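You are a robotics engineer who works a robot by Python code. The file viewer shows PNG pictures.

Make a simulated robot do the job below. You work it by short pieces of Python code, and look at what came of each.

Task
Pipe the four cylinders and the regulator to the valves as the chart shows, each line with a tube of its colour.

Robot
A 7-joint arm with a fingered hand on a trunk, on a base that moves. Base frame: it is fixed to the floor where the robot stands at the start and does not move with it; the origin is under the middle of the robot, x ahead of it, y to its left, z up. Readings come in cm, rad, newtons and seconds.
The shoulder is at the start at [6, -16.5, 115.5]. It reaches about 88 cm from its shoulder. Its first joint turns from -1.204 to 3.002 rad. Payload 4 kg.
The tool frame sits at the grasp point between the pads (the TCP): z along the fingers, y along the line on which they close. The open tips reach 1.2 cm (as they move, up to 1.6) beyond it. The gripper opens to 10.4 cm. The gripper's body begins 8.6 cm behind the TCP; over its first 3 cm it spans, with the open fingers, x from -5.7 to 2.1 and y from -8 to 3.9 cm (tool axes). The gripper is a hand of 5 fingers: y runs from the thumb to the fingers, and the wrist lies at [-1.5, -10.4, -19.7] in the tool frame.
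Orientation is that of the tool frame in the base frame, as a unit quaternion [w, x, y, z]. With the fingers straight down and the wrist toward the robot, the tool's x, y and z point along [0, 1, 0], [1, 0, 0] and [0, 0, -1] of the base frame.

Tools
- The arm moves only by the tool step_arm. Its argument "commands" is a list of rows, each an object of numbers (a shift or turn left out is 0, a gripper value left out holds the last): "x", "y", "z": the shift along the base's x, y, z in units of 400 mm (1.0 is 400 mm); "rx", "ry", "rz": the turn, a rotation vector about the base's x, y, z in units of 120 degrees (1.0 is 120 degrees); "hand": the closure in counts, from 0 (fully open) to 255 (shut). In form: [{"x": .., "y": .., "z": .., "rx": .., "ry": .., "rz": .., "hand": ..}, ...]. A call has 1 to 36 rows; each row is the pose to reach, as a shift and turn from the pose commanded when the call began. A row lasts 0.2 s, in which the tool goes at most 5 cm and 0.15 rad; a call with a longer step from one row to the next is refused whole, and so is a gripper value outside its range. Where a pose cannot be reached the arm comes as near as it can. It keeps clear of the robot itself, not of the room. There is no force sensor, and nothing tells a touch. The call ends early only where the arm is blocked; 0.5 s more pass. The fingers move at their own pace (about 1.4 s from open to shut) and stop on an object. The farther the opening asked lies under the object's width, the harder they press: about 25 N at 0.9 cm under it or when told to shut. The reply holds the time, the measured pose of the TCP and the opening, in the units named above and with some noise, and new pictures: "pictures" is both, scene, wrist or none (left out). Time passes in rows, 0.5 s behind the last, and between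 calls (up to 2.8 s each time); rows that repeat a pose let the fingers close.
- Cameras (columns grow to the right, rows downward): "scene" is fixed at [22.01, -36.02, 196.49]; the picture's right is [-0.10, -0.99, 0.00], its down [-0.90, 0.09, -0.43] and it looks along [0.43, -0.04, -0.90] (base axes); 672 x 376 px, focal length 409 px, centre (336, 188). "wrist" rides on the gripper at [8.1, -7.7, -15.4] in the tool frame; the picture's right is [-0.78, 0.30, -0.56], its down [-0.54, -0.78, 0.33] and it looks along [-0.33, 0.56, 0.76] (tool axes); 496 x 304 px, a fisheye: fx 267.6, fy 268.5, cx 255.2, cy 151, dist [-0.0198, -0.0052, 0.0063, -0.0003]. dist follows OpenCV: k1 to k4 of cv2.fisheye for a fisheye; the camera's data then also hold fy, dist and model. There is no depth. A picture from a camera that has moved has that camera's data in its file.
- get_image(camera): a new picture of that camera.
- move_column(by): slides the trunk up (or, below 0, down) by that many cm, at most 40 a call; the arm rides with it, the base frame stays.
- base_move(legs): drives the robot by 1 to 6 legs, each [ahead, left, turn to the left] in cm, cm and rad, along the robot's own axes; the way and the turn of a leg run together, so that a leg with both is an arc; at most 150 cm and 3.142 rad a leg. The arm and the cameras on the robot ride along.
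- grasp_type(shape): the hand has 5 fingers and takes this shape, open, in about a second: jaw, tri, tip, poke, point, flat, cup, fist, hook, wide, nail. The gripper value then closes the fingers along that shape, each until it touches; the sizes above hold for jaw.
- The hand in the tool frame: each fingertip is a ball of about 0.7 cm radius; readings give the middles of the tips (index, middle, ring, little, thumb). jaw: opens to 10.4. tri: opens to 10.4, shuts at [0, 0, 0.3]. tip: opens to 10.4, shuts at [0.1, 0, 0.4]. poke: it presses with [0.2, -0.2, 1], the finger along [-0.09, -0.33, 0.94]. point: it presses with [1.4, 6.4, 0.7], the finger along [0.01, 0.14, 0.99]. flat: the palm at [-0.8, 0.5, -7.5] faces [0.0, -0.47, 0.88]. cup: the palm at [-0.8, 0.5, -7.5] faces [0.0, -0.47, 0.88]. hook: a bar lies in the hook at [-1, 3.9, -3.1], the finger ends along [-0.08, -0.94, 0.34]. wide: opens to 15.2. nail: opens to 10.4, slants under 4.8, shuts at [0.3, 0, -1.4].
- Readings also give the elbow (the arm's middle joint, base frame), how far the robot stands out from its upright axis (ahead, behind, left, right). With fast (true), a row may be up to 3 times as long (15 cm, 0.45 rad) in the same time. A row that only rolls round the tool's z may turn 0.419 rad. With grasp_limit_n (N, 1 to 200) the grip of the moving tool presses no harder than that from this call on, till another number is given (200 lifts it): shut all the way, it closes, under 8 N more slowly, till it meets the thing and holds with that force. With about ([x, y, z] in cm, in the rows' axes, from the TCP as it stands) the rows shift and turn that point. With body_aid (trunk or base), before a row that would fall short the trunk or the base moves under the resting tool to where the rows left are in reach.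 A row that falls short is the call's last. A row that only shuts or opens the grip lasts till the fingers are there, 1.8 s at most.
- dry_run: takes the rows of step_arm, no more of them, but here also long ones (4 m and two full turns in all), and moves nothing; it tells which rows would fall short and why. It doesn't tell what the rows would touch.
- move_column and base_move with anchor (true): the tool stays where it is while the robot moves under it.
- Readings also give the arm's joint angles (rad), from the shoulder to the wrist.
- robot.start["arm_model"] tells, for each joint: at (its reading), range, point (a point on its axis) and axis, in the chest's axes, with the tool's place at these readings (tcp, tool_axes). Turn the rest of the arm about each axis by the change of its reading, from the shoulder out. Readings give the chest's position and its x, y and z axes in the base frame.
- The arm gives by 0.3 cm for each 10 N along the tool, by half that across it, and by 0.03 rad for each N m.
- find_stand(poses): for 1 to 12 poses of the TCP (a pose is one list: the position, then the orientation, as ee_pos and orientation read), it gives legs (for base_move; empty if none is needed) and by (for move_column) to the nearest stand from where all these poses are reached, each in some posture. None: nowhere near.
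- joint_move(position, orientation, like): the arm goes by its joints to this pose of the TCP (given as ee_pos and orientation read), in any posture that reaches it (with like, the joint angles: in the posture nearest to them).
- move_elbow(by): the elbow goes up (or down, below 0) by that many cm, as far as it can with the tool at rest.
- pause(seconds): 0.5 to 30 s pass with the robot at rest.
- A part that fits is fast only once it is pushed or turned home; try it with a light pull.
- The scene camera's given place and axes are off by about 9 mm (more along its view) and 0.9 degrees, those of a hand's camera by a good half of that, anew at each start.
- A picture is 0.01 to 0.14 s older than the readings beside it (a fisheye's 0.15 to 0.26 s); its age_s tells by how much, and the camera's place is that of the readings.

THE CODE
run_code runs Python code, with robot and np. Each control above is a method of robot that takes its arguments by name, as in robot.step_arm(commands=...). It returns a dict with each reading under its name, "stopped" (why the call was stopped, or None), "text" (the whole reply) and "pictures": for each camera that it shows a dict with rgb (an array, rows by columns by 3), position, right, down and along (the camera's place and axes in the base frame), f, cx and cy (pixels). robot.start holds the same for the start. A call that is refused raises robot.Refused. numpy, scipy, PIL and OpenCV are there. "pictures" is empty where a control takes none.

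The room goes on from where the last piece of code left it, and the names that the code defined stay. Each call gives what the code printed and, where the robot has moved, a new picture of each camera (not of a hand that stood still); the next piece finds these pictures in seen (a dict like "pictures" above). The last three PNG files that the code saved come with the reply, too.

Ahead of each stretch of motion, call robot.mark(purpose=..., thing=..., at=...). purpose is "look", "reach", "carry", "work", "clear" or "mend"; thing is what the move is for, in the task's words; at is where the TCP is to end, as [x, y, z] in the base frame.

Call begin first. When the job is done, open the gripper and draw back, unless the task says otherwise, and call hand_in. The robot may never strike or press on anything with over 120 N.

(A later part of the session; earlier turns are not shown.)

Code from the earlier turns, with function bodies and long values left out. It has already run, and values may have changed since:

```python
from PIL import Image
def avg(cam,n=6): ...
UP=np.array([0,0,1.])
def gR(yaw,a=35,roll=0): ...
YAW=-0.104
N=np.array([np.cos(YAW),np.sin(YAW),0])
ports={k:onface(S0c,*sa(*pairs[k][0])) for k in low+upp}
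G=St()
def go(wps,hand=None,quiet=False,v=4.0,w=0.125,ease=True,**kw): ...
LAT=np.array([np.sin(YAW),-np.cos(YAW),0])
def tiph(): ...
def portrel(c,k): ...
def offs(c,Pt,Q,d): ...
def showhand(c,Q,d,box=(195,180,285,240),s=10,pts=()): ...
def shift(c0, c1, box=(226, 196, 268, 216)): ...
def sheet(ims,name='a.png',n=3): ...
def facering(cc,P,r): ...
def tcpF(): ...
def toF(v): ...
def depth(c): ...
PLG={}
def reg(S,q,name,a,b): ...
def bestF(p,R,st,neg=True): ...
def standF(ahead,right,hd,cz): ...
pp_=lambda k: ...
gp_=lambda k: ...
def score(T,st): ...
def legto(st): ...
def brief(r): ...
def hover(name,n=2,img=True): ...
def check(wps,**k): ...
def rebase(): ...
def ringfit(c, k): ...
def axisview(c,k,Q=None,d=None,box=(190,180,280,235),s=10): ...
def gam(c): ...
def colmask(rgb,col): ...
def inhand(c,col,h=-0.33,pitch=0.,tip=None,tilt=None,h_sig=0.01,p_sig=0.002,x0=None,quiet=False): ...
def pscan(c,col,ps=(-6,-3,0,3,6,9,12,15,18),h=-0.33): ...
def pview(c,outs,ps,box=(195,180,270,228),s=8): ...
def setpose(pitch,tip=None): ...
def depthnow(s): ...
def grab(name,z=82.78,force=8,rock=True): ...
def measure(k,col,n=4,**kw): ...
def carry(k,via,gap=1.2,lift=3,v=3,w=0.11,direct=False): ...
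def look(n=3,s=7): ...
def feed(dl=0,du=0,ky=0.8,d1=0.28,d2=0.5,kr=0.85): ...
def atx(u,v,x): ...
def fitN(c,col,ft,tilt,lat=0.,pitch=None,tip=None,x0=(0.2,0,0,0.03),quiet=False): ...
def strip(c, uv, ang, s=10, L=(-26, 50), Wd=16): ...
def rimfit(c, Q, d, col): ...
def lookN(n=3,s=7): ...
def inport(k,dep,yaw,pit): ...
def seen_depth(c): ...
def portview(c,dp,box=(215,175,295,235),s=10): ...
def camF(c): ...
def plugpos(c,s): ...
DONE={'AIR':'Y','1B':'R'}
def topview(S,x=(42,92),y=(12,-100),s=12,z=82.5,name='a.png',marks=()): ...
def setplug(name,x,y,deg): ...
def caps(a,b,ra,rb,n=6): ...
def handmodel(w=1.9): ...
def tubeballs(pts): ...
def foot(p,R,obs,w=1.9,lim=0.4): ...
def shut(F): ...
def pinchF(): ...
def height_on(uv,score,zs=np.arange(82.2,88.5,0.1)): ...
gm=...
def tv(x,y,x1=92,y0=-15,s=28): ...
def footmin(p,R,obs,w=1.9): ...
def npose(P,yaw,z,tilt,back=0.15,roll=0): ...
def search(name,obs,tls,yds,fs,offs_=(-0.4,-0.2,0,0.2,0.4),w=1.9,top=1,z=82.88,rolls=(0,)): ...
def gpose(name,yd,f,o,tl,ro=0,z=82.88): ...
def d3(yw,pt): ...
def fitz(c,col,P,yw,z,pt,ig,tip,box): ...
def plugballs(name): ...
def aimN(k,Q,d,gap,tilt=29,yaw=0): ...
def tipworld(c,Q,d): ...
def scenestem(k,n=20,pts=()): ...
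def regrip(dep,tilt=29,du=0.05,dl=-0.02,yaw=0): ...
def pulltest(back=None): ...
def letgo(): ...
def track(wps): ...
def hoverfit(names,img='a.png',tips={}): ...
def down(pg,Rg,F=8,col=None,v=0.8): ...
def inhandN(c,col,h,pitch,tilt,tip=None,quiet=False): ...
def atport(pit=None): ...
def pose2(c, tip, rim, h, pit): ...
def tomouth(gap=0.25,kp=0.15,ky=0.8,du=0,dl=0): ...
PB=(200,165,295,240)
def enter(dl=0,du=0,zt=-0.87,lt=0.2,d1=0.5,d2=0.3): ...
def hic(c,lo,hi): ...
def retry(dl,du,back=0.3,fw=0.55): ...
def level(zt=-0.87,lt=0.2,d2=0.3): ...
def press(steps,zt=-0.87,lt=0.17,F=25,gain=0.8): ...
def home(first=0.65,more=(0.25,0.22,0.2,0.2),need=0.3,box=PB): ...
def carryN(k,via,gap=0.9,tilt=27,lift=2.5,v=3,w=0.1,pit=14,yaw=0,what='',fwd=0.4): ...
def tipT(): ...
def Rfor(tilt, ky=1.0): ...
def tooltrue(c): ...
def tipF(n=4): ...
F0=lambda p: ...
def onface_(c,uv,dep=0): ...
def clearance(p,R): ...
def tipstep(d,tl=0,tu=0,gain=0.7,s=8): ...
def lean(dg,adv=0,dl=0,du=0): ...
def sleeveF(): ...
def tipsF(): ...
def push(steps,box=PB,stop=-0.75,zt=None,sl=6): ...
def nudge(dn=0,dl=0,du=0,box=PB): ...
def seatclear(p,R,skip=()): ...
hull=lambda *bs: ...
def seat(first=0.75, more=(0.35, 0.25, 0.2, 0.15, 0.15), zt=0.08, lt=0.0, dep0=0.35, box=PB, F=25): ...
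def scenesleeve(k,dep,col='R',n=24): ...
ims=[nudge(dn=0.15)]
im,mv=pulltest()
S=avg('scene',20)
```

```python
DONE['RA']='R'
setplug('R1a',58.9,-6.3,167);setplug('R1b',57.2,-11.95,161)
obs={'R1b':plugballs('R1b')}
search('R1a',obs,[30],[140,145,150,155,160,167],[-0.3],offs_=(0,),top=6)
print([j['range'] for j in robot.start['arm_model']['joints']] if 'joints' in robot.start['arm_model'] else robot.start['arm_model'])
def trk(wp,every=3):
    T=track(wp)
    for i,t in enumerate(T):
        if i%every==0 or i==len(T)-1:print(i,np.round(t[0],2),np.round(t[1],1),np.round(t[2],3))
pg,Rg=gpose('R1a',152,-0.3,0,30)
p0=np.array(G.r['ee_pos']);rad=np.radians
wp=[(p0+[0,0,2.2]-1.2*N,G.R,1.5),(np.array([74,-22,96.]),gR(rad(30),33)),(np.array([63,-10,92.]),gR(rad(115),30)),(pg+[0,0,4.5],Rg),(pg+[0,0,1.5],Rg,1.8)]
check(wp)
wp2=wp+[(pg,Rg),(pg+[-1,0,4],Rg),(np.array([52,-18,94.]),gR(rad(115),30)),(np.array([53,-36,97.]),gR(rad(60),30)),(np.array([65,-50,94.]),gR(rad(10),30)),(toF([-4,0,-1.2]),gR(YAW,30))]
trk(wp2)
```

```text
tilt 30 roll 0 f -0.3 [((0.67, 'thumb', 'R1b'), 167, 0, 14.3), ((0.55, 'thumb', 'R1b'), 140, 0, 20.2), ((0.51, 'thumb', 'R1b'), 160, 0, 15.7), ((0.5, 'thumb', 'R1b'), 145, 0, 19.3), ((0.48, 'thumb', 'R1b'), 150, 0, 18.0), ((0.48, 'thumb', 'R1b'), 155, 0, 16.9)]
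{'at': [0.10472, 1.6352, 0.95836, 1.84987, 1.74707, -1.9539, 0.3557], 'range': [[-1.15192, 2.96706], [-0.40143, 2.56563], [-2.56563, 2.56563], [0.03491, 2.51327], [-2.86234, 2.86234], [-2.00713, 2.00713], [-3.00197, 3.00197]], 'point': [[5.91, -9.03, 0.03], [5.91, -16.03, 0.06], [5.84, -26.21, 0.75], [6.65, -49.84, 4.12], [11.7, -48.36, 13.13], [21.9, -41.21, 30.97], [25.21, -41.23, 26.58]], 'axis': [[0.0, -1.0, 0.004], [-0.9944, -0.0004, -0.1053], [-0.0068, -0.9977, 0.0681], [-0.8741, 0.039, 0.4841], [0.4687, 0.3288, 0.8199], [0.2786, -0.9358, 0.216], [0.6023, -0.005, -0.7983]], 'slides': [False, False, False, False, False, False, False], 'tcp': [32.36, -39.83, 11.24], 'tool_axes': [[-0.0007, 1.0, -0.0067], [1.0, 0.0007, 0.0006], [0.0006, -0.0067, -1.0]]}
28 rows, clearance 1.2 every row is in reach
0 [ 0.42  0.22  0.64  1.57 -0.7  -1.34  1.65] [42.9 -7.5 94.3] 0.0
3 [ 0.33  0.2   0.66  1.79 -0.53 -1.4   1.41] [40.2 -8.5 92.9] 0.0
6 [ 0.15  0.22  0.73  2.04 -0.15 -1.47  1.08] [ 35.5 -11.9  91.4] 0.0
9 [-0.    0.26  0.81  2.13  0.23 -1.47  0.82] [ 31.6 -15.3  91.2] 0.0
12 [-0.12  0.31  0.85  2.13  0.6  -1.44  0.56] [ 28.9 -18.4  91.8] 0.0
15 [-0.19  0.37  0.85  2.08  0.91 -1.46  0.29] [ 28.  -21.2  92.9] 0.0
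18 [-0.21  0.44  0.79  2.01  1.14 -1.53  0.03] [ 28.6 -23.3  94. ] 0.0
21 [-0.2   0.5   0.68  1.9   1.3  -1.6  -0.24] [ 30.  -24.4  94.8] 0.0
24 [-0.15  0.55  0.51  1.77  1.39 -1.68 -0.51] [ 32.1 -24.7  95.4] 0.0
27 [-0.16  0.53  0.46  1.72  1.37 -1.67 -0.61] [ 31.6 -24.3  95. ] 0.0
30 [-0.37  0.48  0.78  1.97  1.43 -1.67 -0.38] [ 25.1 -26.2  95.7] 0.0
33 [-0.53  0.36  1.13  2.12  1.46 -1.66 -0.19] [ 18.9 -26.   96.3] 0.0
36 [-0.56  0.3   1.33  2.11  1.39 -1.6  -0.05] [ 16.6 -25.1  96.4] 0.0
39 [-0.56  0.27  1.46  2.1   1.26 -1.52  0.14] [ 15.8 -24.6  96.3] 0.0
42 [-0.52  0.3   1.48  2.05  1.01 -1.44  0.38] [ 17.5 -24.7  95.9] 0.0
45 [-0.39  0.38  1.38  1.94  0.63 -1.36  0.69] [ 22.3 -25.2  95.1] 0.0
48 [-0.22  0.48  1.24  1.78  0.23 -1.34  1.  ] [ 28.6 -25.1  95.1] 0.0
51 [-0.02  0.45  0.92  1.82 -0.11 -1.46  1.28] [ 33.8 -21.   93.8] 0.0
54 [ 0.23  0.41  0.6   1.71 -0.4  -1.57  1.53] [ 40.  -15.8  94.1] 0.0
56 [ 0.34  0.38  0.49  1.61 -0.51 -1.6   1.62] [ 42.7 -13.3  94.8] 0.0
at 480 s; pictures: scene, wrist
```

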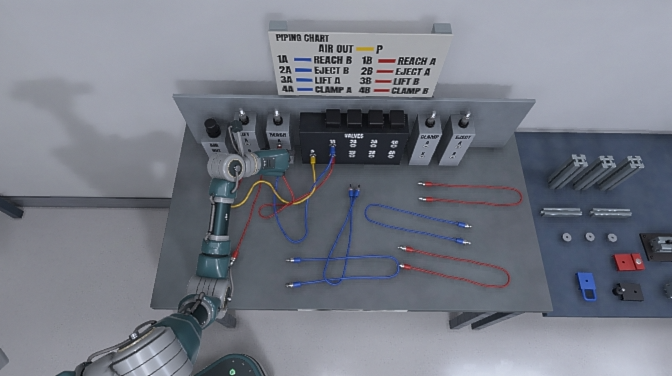

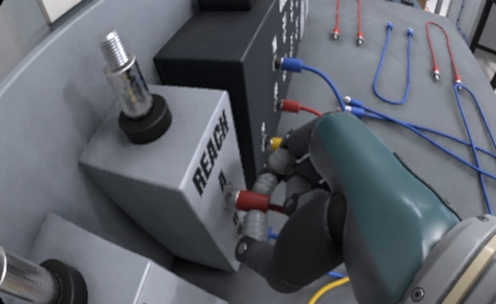

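```python
pg,Rg=gpose('R1a',160,-0.3,0,32)
wp=[(p0+[0,0,2.4]-1.2*N,G.R,1.5),(np.array([74,-22,96.]),gR(rad(30),33)),(np.array([63,-10,92.]),gR(rad(118),32)),(pg+[0,0,4.5],Rg),(pg+[0,0,1.5],Rg,1.8)]
if check(wp):
    letgo()
    robot.mark(purpose='reach',thing='plug of a red tube for 3B',at=pg.tolist())
    if go(wp):hoverfit(['R1a'])
```

```text
29 rows, clearance 1.2 every row is in reach
t 487.2 pos [58.58, -5.87, 83.0] gap 2.35 stopped None q [-0.105, 0.616, 0.354, 1.625, 1.454, -1.693, -0.684] elbow [34.33, -25.47, 96.04] chestz 123.47
  err [-0.06  0.21 -0.05] 0.005
R1a moved by [-0.08 -0.09] -2.6 -> [58.82 -6.39] 164
at 488 s; pictures: scene, wrist, a.png
```

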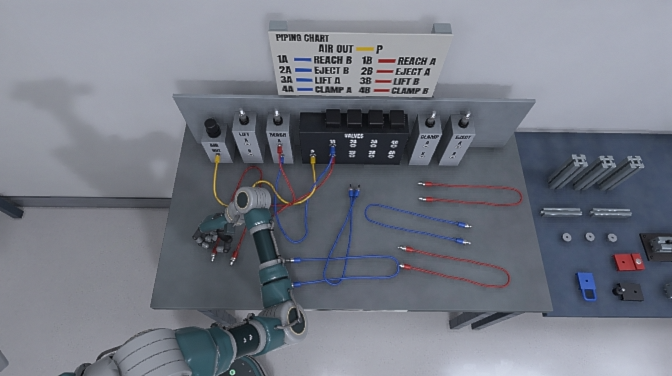

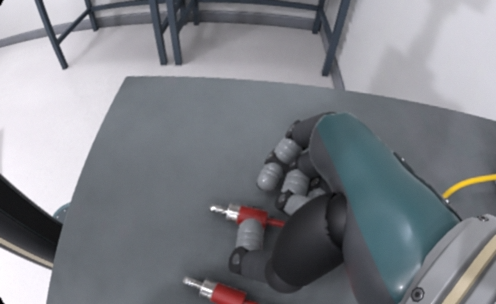

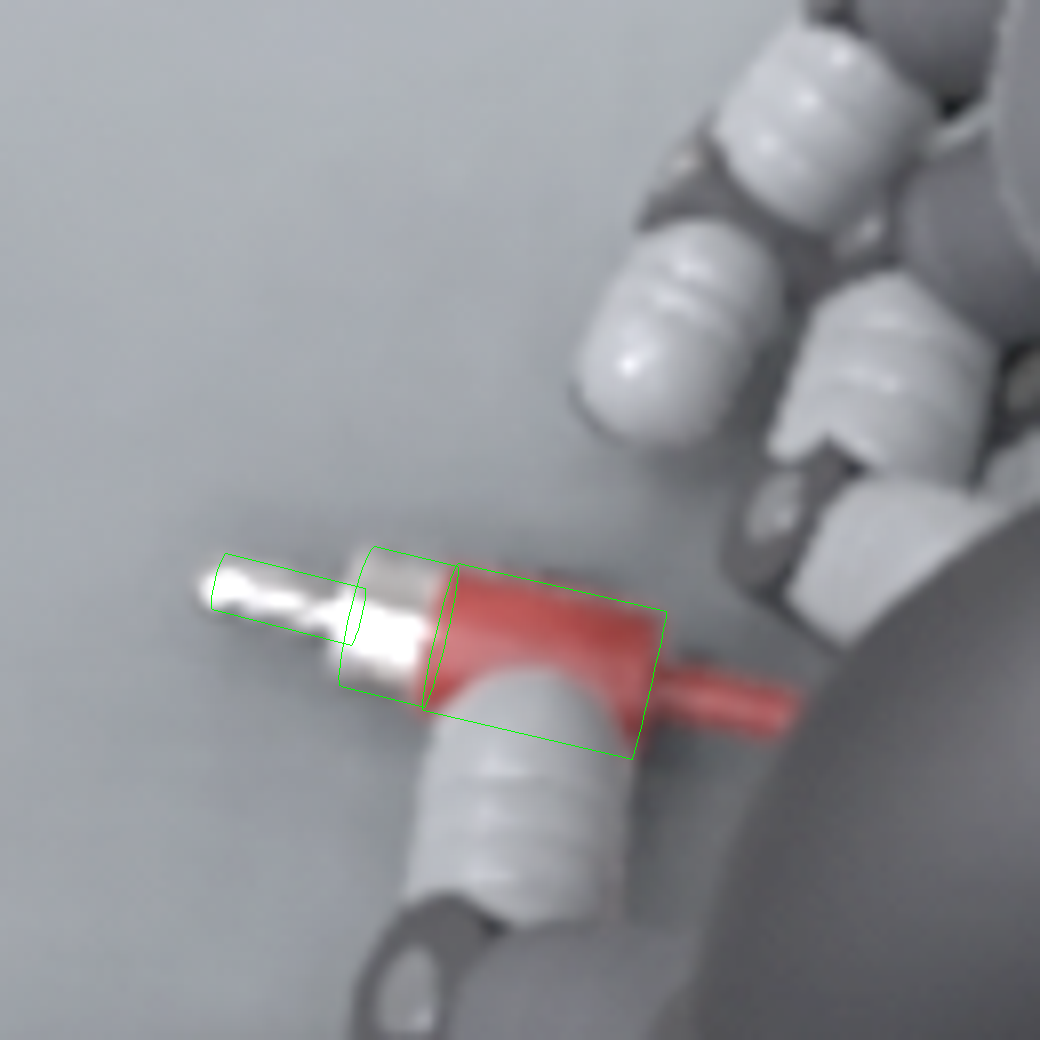

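```python
PLG['R1a']=G.fit['R1a']
pg,Rg=gpose('R1a',162,-0.35,0,32,z=82.85)
print(foot(pg,Rg,obs))
down(pg,Rg,15)
```

```text
[]
down: err [0.09 0.05 0.05] tips [82.91, 82.95] [[0.21, 1.93, -1.44], [-0.94, -0.42, -4.72]]
gap 0.68 [82.84, 83.01] [0.35, 1.07, -1.25] [0.29, -1.31, -1.5]
at 491 s; pictures: scene, wrist, a.png
```

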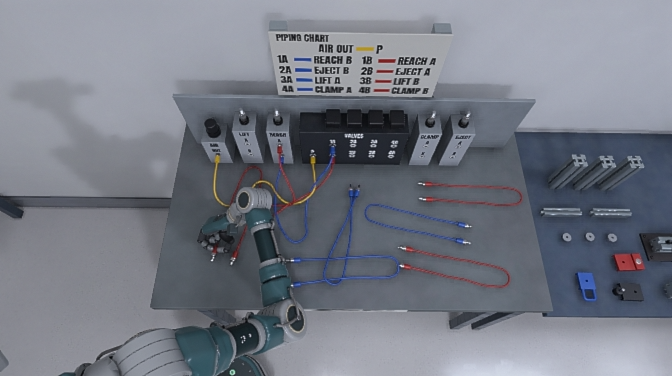

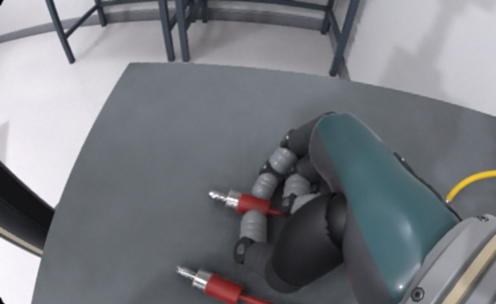

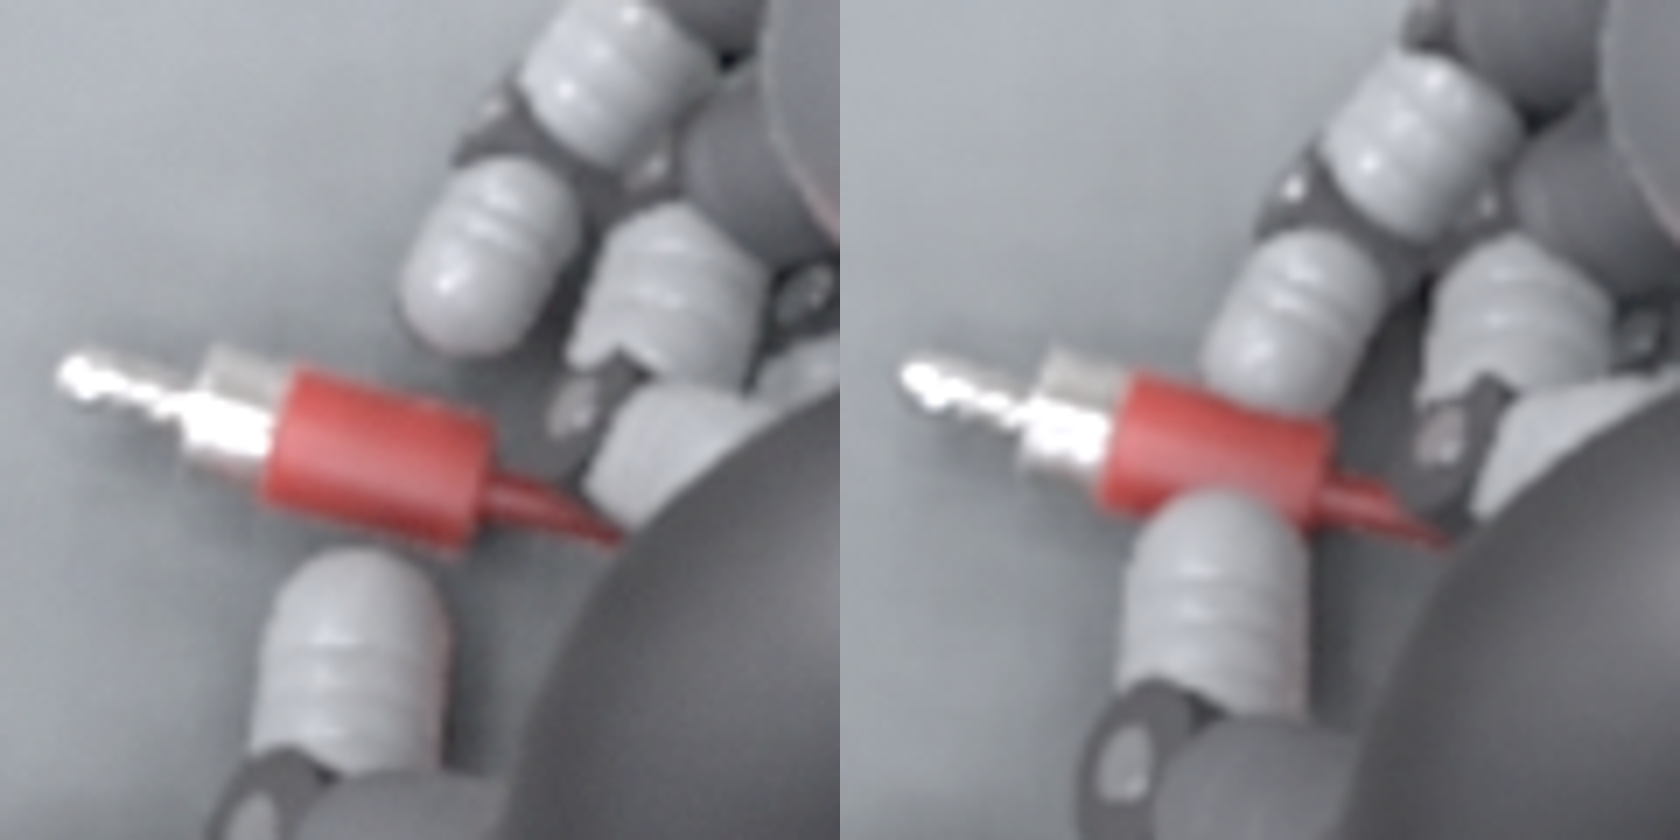

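```python
G.col='R';G.h=1.0
via=[(G.p+[-1,0,3.5],G.R,1.8),(np.array([50,-16,93.]),gR(rad(122),32)),(np.array([50,-36,98.]),gR(rad(65),32)),(np.array([63,-52,97.]),gR(rad(12),32)),(np.array([73,-54,90.]),gR(rad(-5),31))]
carryN('3B',via,gap=1.0,tilt=31,lift=0,v=3.2,w=0.11,pit=3,what='red',fwd=0.35)
```

```text
36 rows, clearance 1.1 every row is in reach
lowest elbow [ 34.7 -25.2  96.3]
t 498.9 pos [79.26, -53.95, 86.67] gap 0.67 stopped None q [0.106, 0.745, 0.845, 1.077, -0.113, -1.063, 1.48] elbow [40.64, -26.84, 99.68] chestz 123.5
  err [ 0.13 -0.03  0.12] 0.005
gap 0.67 [0.35, 1.07, -1.25] [0.29, -1.31, -1.5] elbow [40.64, -26.84, 99.68]
in hand: fwd of pinch 0.36 right -0.11 yaw 0.4 pitch 3 cost 21.3
port 3B score 30 px off [-1.16 -2.13]
tip->port: ahead,right,up [ 0.96 -0.04 -0.11]  axis yaw(right),pitch deg [0.72 1.1 ]
cols from 366 rows from 154 port at [370.94 155.63]
[[ 25  24  28  65  64  50  66  60  42  24  26]
 [ 24  24  52 110 114  96 107 121  54  23  25]
 [ 24  26  63 113  85  55  86 123  57  24  26]
 [ 24  22  27  49  70  80  50  47  26  24  26]
 [ 25  25  22  21  22  29  23  22  24  26  27]
 [ 24  24  24  23   9  19  20  24  26  26  26]
 [ 25  24  22  23  28  57  32  21  24  26  26]]
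at 499 s; pictures: scene, wrist, a.png, b.png
```

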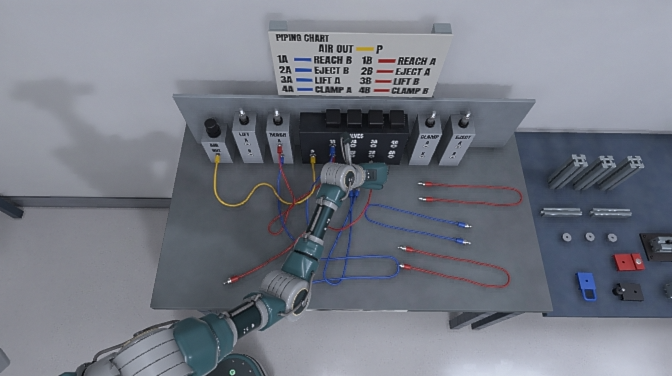

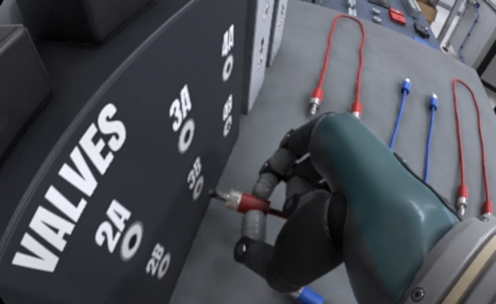

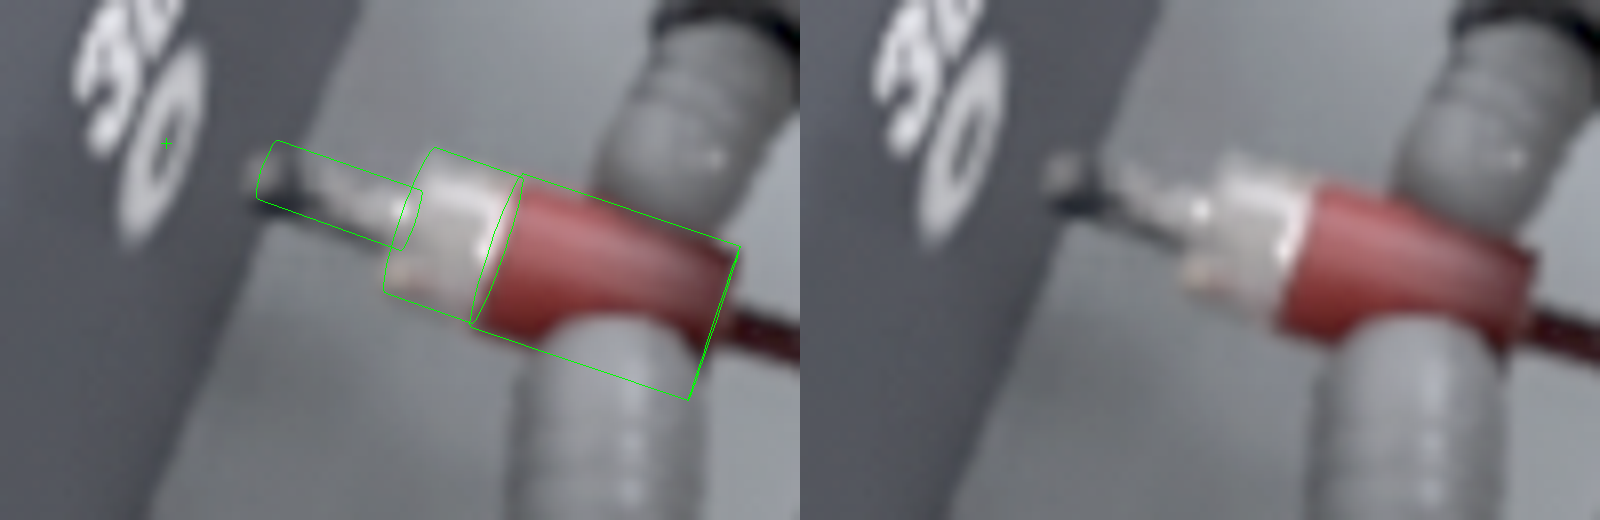

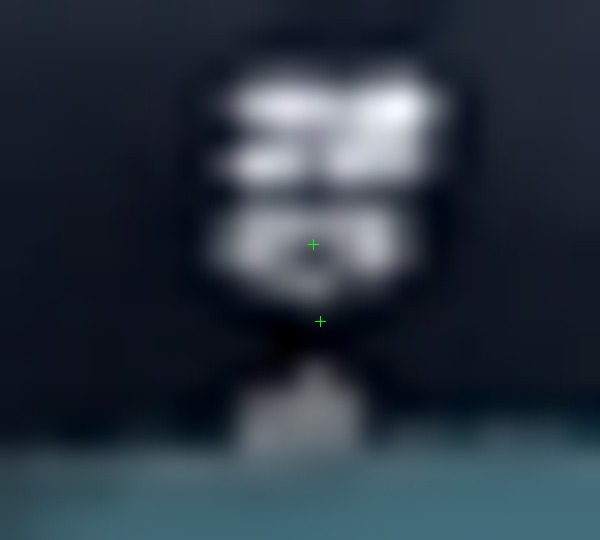

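```python
BX=(230,192,268,212)
tomouth(0.3,kp=0.5,ky=0.8,dl=0.08)
G.Pt,uv=portrel(G.c,'3B');offs(G.c,G.Pt,G.Q,G.d)
Image.fromarray(showhand(gm(G.c,220),G.Q,G.d,(178,170,278,235),8,[uv])).save('b.png')
```

```text
tip->port: ahead,right,up [ 0.96 -0.04 -0.11]  axis yaw(right),pitch deg [0.72 1.1 ]
gap 0.67 err [ 0.15 -0.13  0.02] shift [-0.05  0.03 -0.1 ] tcpF [-3.11  0.17 -1.12] depth -0.27
cols from 366 rows from 154 port at [370.94 155.63]
[[ 25  22  26  60  60  48  60  56  40  23  25]
 [ 23  21  47 102 102  90 102 114  50  21  25]
 [ 24  24  57 103  61  40  85 115  53  24  25]
 [ 24  21  26  49  24  20  52  46  24  23  24]
 [ 23  22  20  21  10  19  23  18  21  24  23]
 [ 22  20  18  19  11  20  18  17  19  23  22]
 [ 31  26  24  20  18  27  28  24  27  43  42]]
port 3B score 24 px off [ 0.66 -2.77]
tip->port: ahead,right,up [ 0.36 -0.11  0.03]  axis yaw(right),pitch deg [0.19 0.45]
at 501 s; pictures: scene, wrist, a.png, b.png
```

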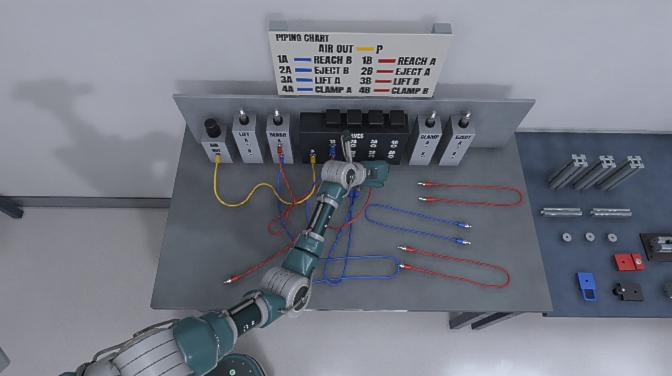

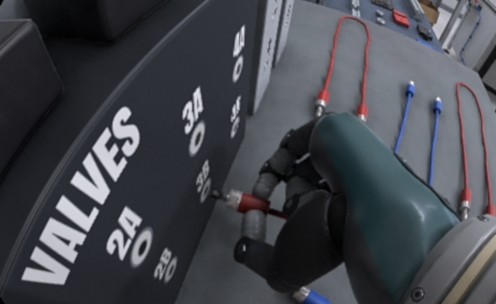

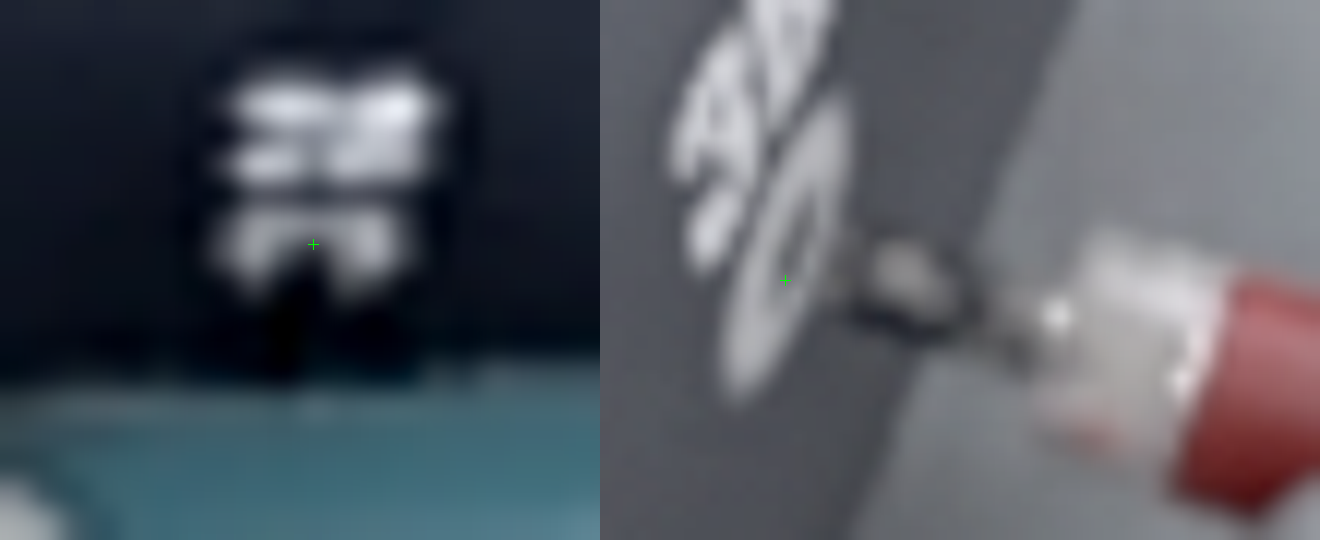

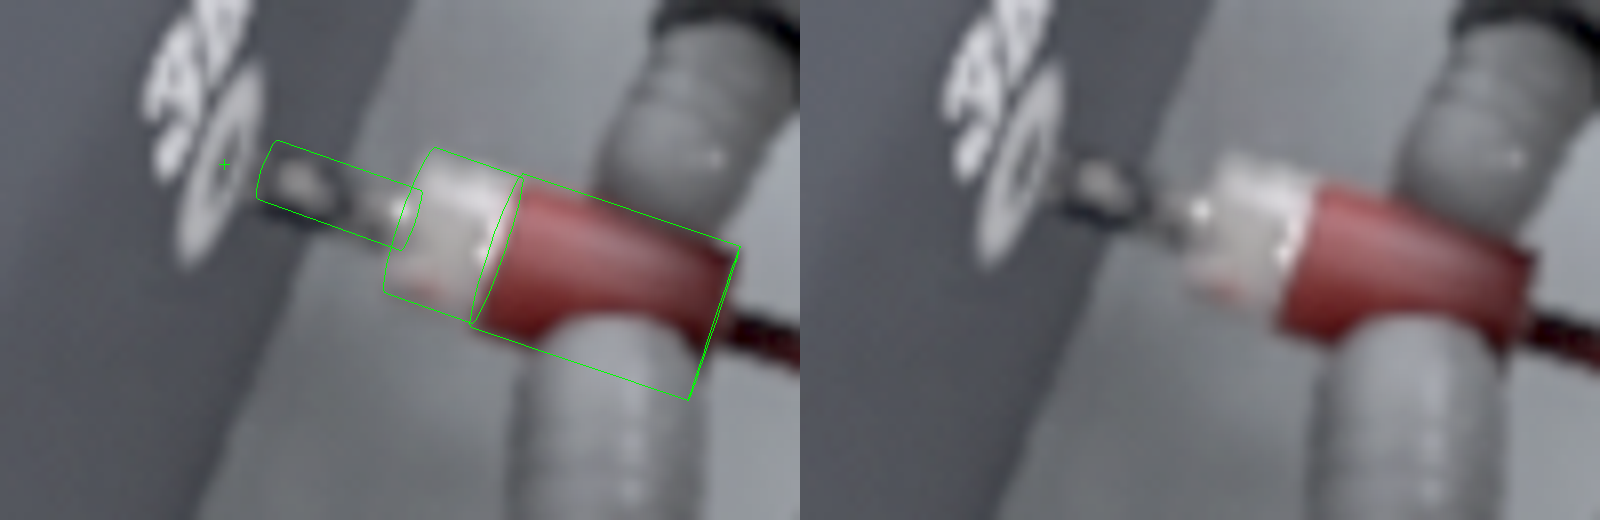

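```python
def slidein(dl,du,d=0.7):
    k=G.k;G.port=ports[k].copy();robot.mark(purpose='work',thing=f'tube plug into port {k}',at=(G.p+1.7*N).tolist())
    G.c0=G.c;G.a0=plugpos(G.c0,np.zeros(3));t0=tipsF();s=dl*LAT+du*UP
    go([(G.p+0.12*N+s,G.R,0.2),(G.p+d*N+s,G.R,0.25)],quiet=True,ease=False);lookN(4);print('tips',t0,'->',tipsF(),'advance',round(plugpos(G.c,G.s)-G.a0,2))
    sheet([portview(G.c,0.4,PB,8)[0]],n=1)
slidein(0.1,-0.15,0.8)
```

```text
gap 0.67 err [0.06 0.05 0.06] shift [ 0.17 -0.02  0.21] tcpF [-2.4   0.45 -1.23] depth 0.42
tips [-3.61  0.02  0.21] -> [-2.9  0.3  0.1] advance 0.65
at 503 s; pictures: scene, wrist, a.png
```

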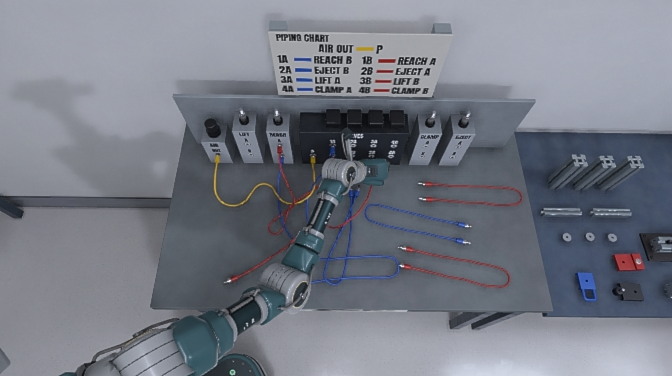

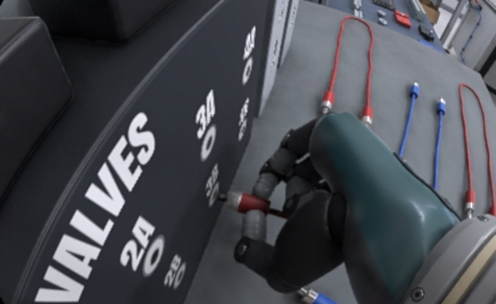

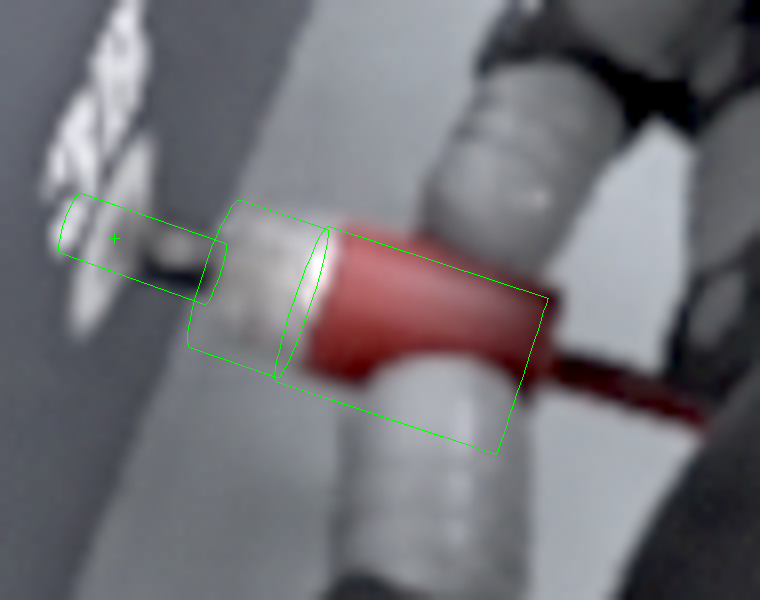

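```python
ims=seat(first=0.8,more=(0.35,0.2,0.15),zt=0.12,lt=0.25,dep0=0.38)
```

```text
gap 0.58 err [-0.3  -0.04  0.06] shift [ 1.56  0.79 -0.5 ] tcpF [-1.96  0.33 -1.21] depth 0.77
   depth 0.81 tips [-2.46  0.19  0.12]
gap 0.6 err [-0.46 -0.03  0.01] shift [2.72 0.82 0.61] tcpF [-1.77  0.37 -1.26] depth 0.88
   depth 0.98 tips [-2.26  0.23  0.08]
gap 0.59 err [-0.46  0.03  0.03] shift [4.28 1.6  0.29] tcpF [-1.57  0.45 -1.22] depth 0.97
   depth 1.13 tips [-2.06  0.31  0.11]
gap 0.59 err [-0.56  0.04  0.03] shift [4.58 1.46 0.54] tcpF [-1.52  0.43 -1.21] depth 0.99
   depth 1.16 tips [-2.01  0.28  0.13]
at 509 s; pictures: scene, wrist, a.png
```

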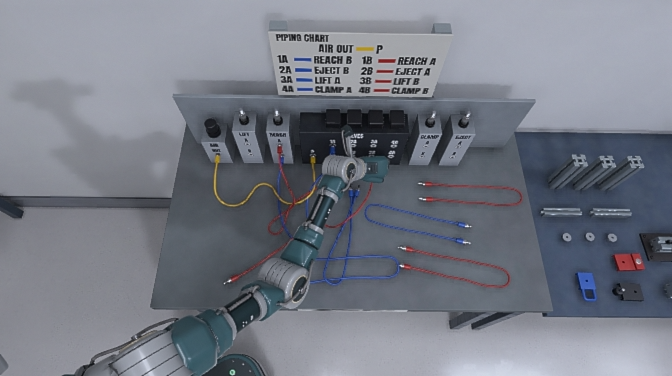

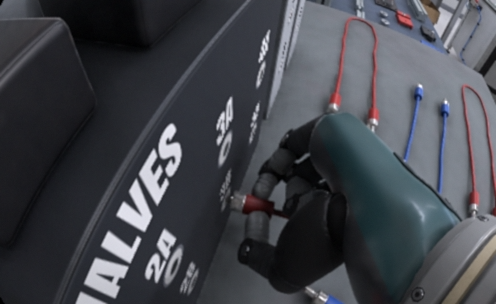

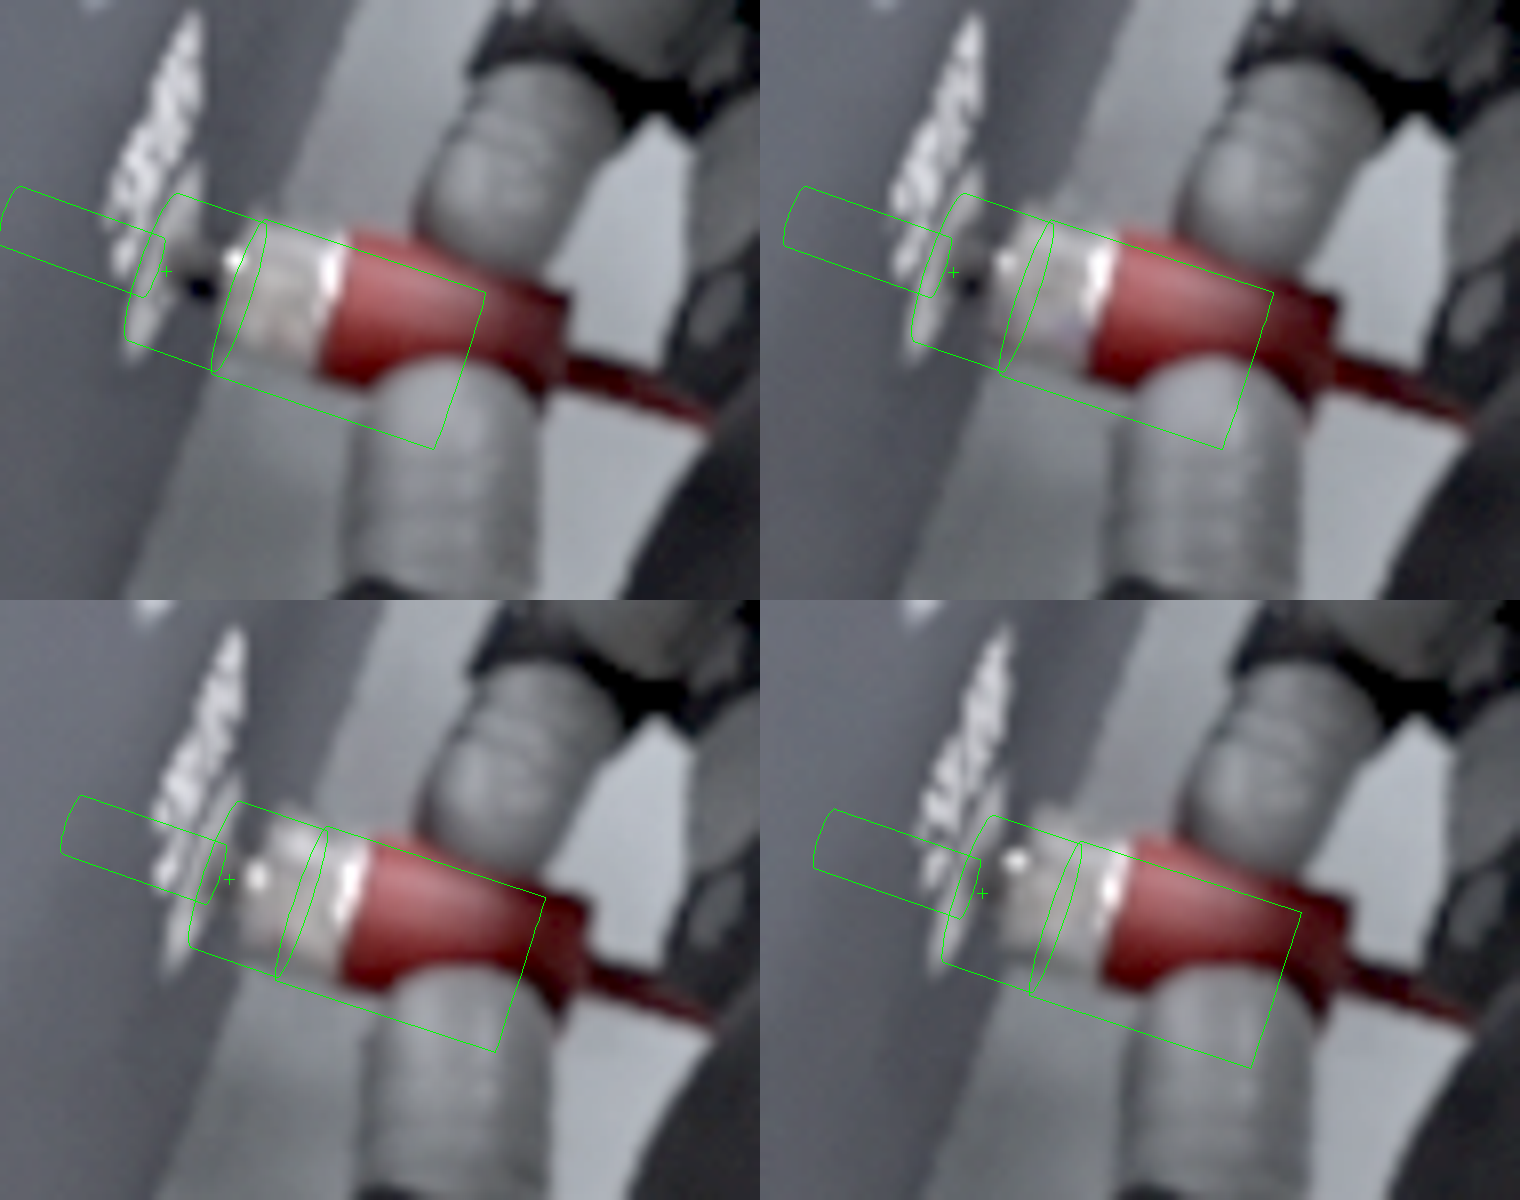

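```python
ims=[nudge(dn=0.1,dl=-0.17)]
sheet(ims,n=2)
```

```text
gap 0.59 err [-0.65  0.16  0.02] shift [4.96 1.45 1.6 ] tcpF [-1.51  0.38 -1.22] depth 0.97
   advance 0.72 tips [-2.01  0.23  0.12] [0.41, 0.91, -1.26] [0.04, -1.27, -1.46]
at 510 s; pictures: scene, wrist, a.png
```

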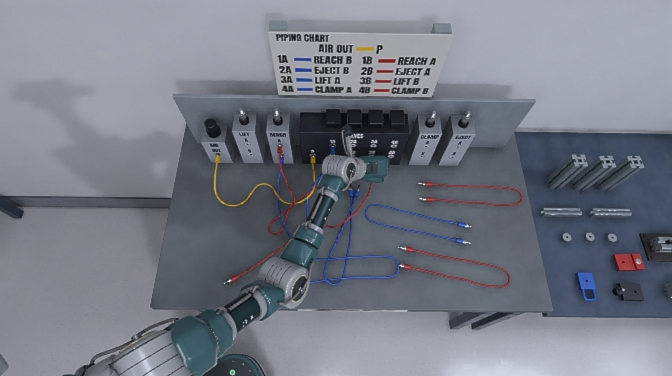

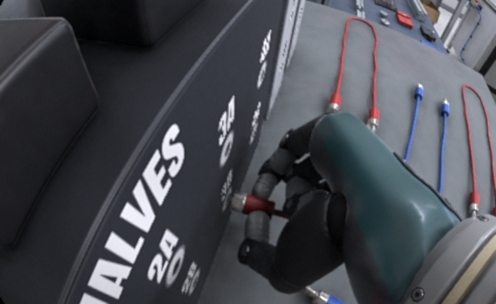

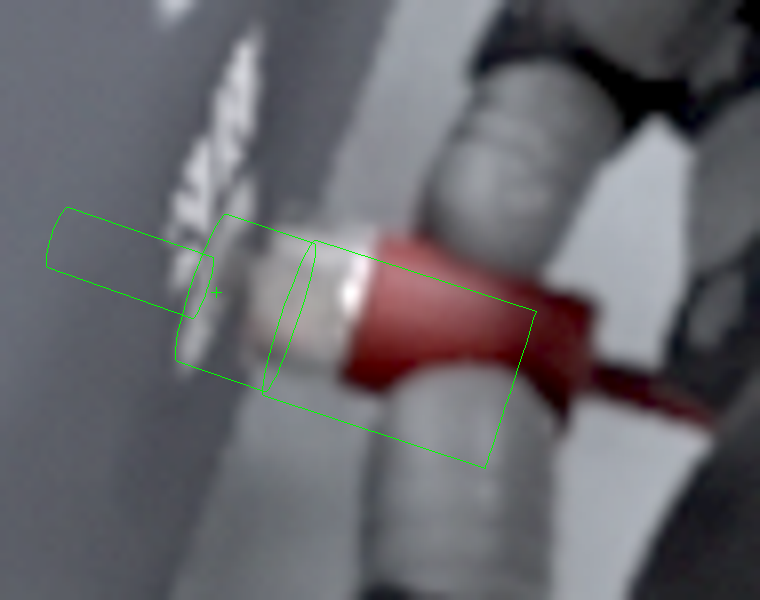

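```python
ims=[nudge(dn=0.0,du=0.25)]
sheet(ims,n=2)
```

```text
gap 0.58 err [-0.37  0.08 -0.12] shift [4.27 1.2  1.28] tcpF [-1.23  0.3  -1.11] depth 1.31
   advance 1.17 tips [-1.72  0.15  0.23] [0.41, 0.91, -1.26] [0.04, -1.27, -1.46]
at 512 s; pictures: scene, wrist, a.png
```

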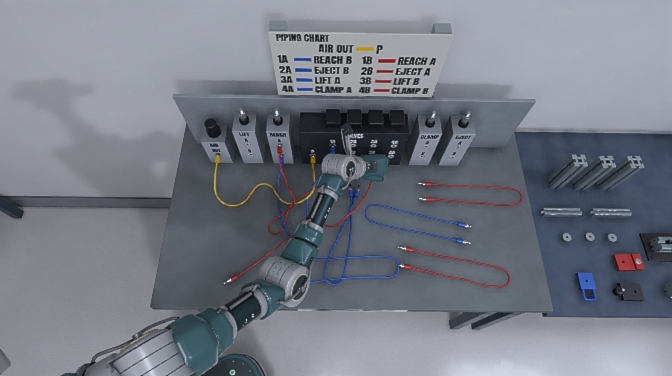

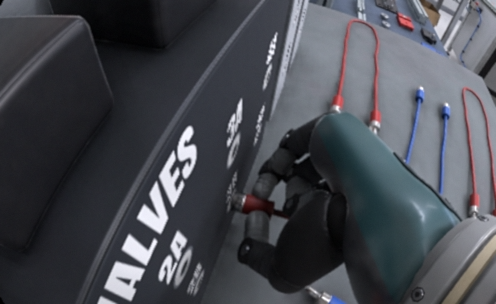

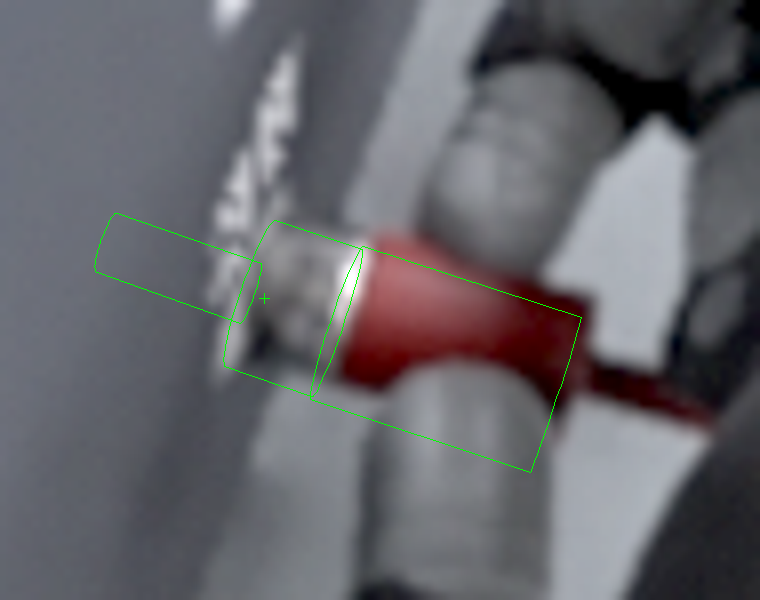

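```python
def finish(k,col,dn=0.17):
    ims=[nudge(dn=dn)];im,mv=pulltest();ims.append(im);sheet(ims,n=2)
    if mv>-0.22:DONE[k]=col
    print(DONE)
finish('3B','R')
S=avg('scene',20)
topview(S,x=(42,90),y=(0,-62),s=22,name='b.png')
```

```text
gap 0.58 err [-0.44  0.08 -0.17] shift [3.97 0.9  1.89] tcpF [-1.13  0.3  -1.16] depth 1.43
   advance 1.2 tips [-1.62  0.15  0.18] [0.41, 0.91, -1.26] [0.14, -1.23, -1.49]
gap 0.52 err [ 0.21 -0.03 -0.03] shift [ 0.77 -0.44  3.3 ] tcpF [-1.42  0.19 -1.02] depth 1.36
plug moved under the pull 0.0
{'AIR': 'Y', '1B': 'R', 'P': 'Y', 'RB': 'B', '1A': 'B', 'RA': 'R', '3B': 'R'}
at 514 s; pictures: scene, wrist, a.png, b.png
```

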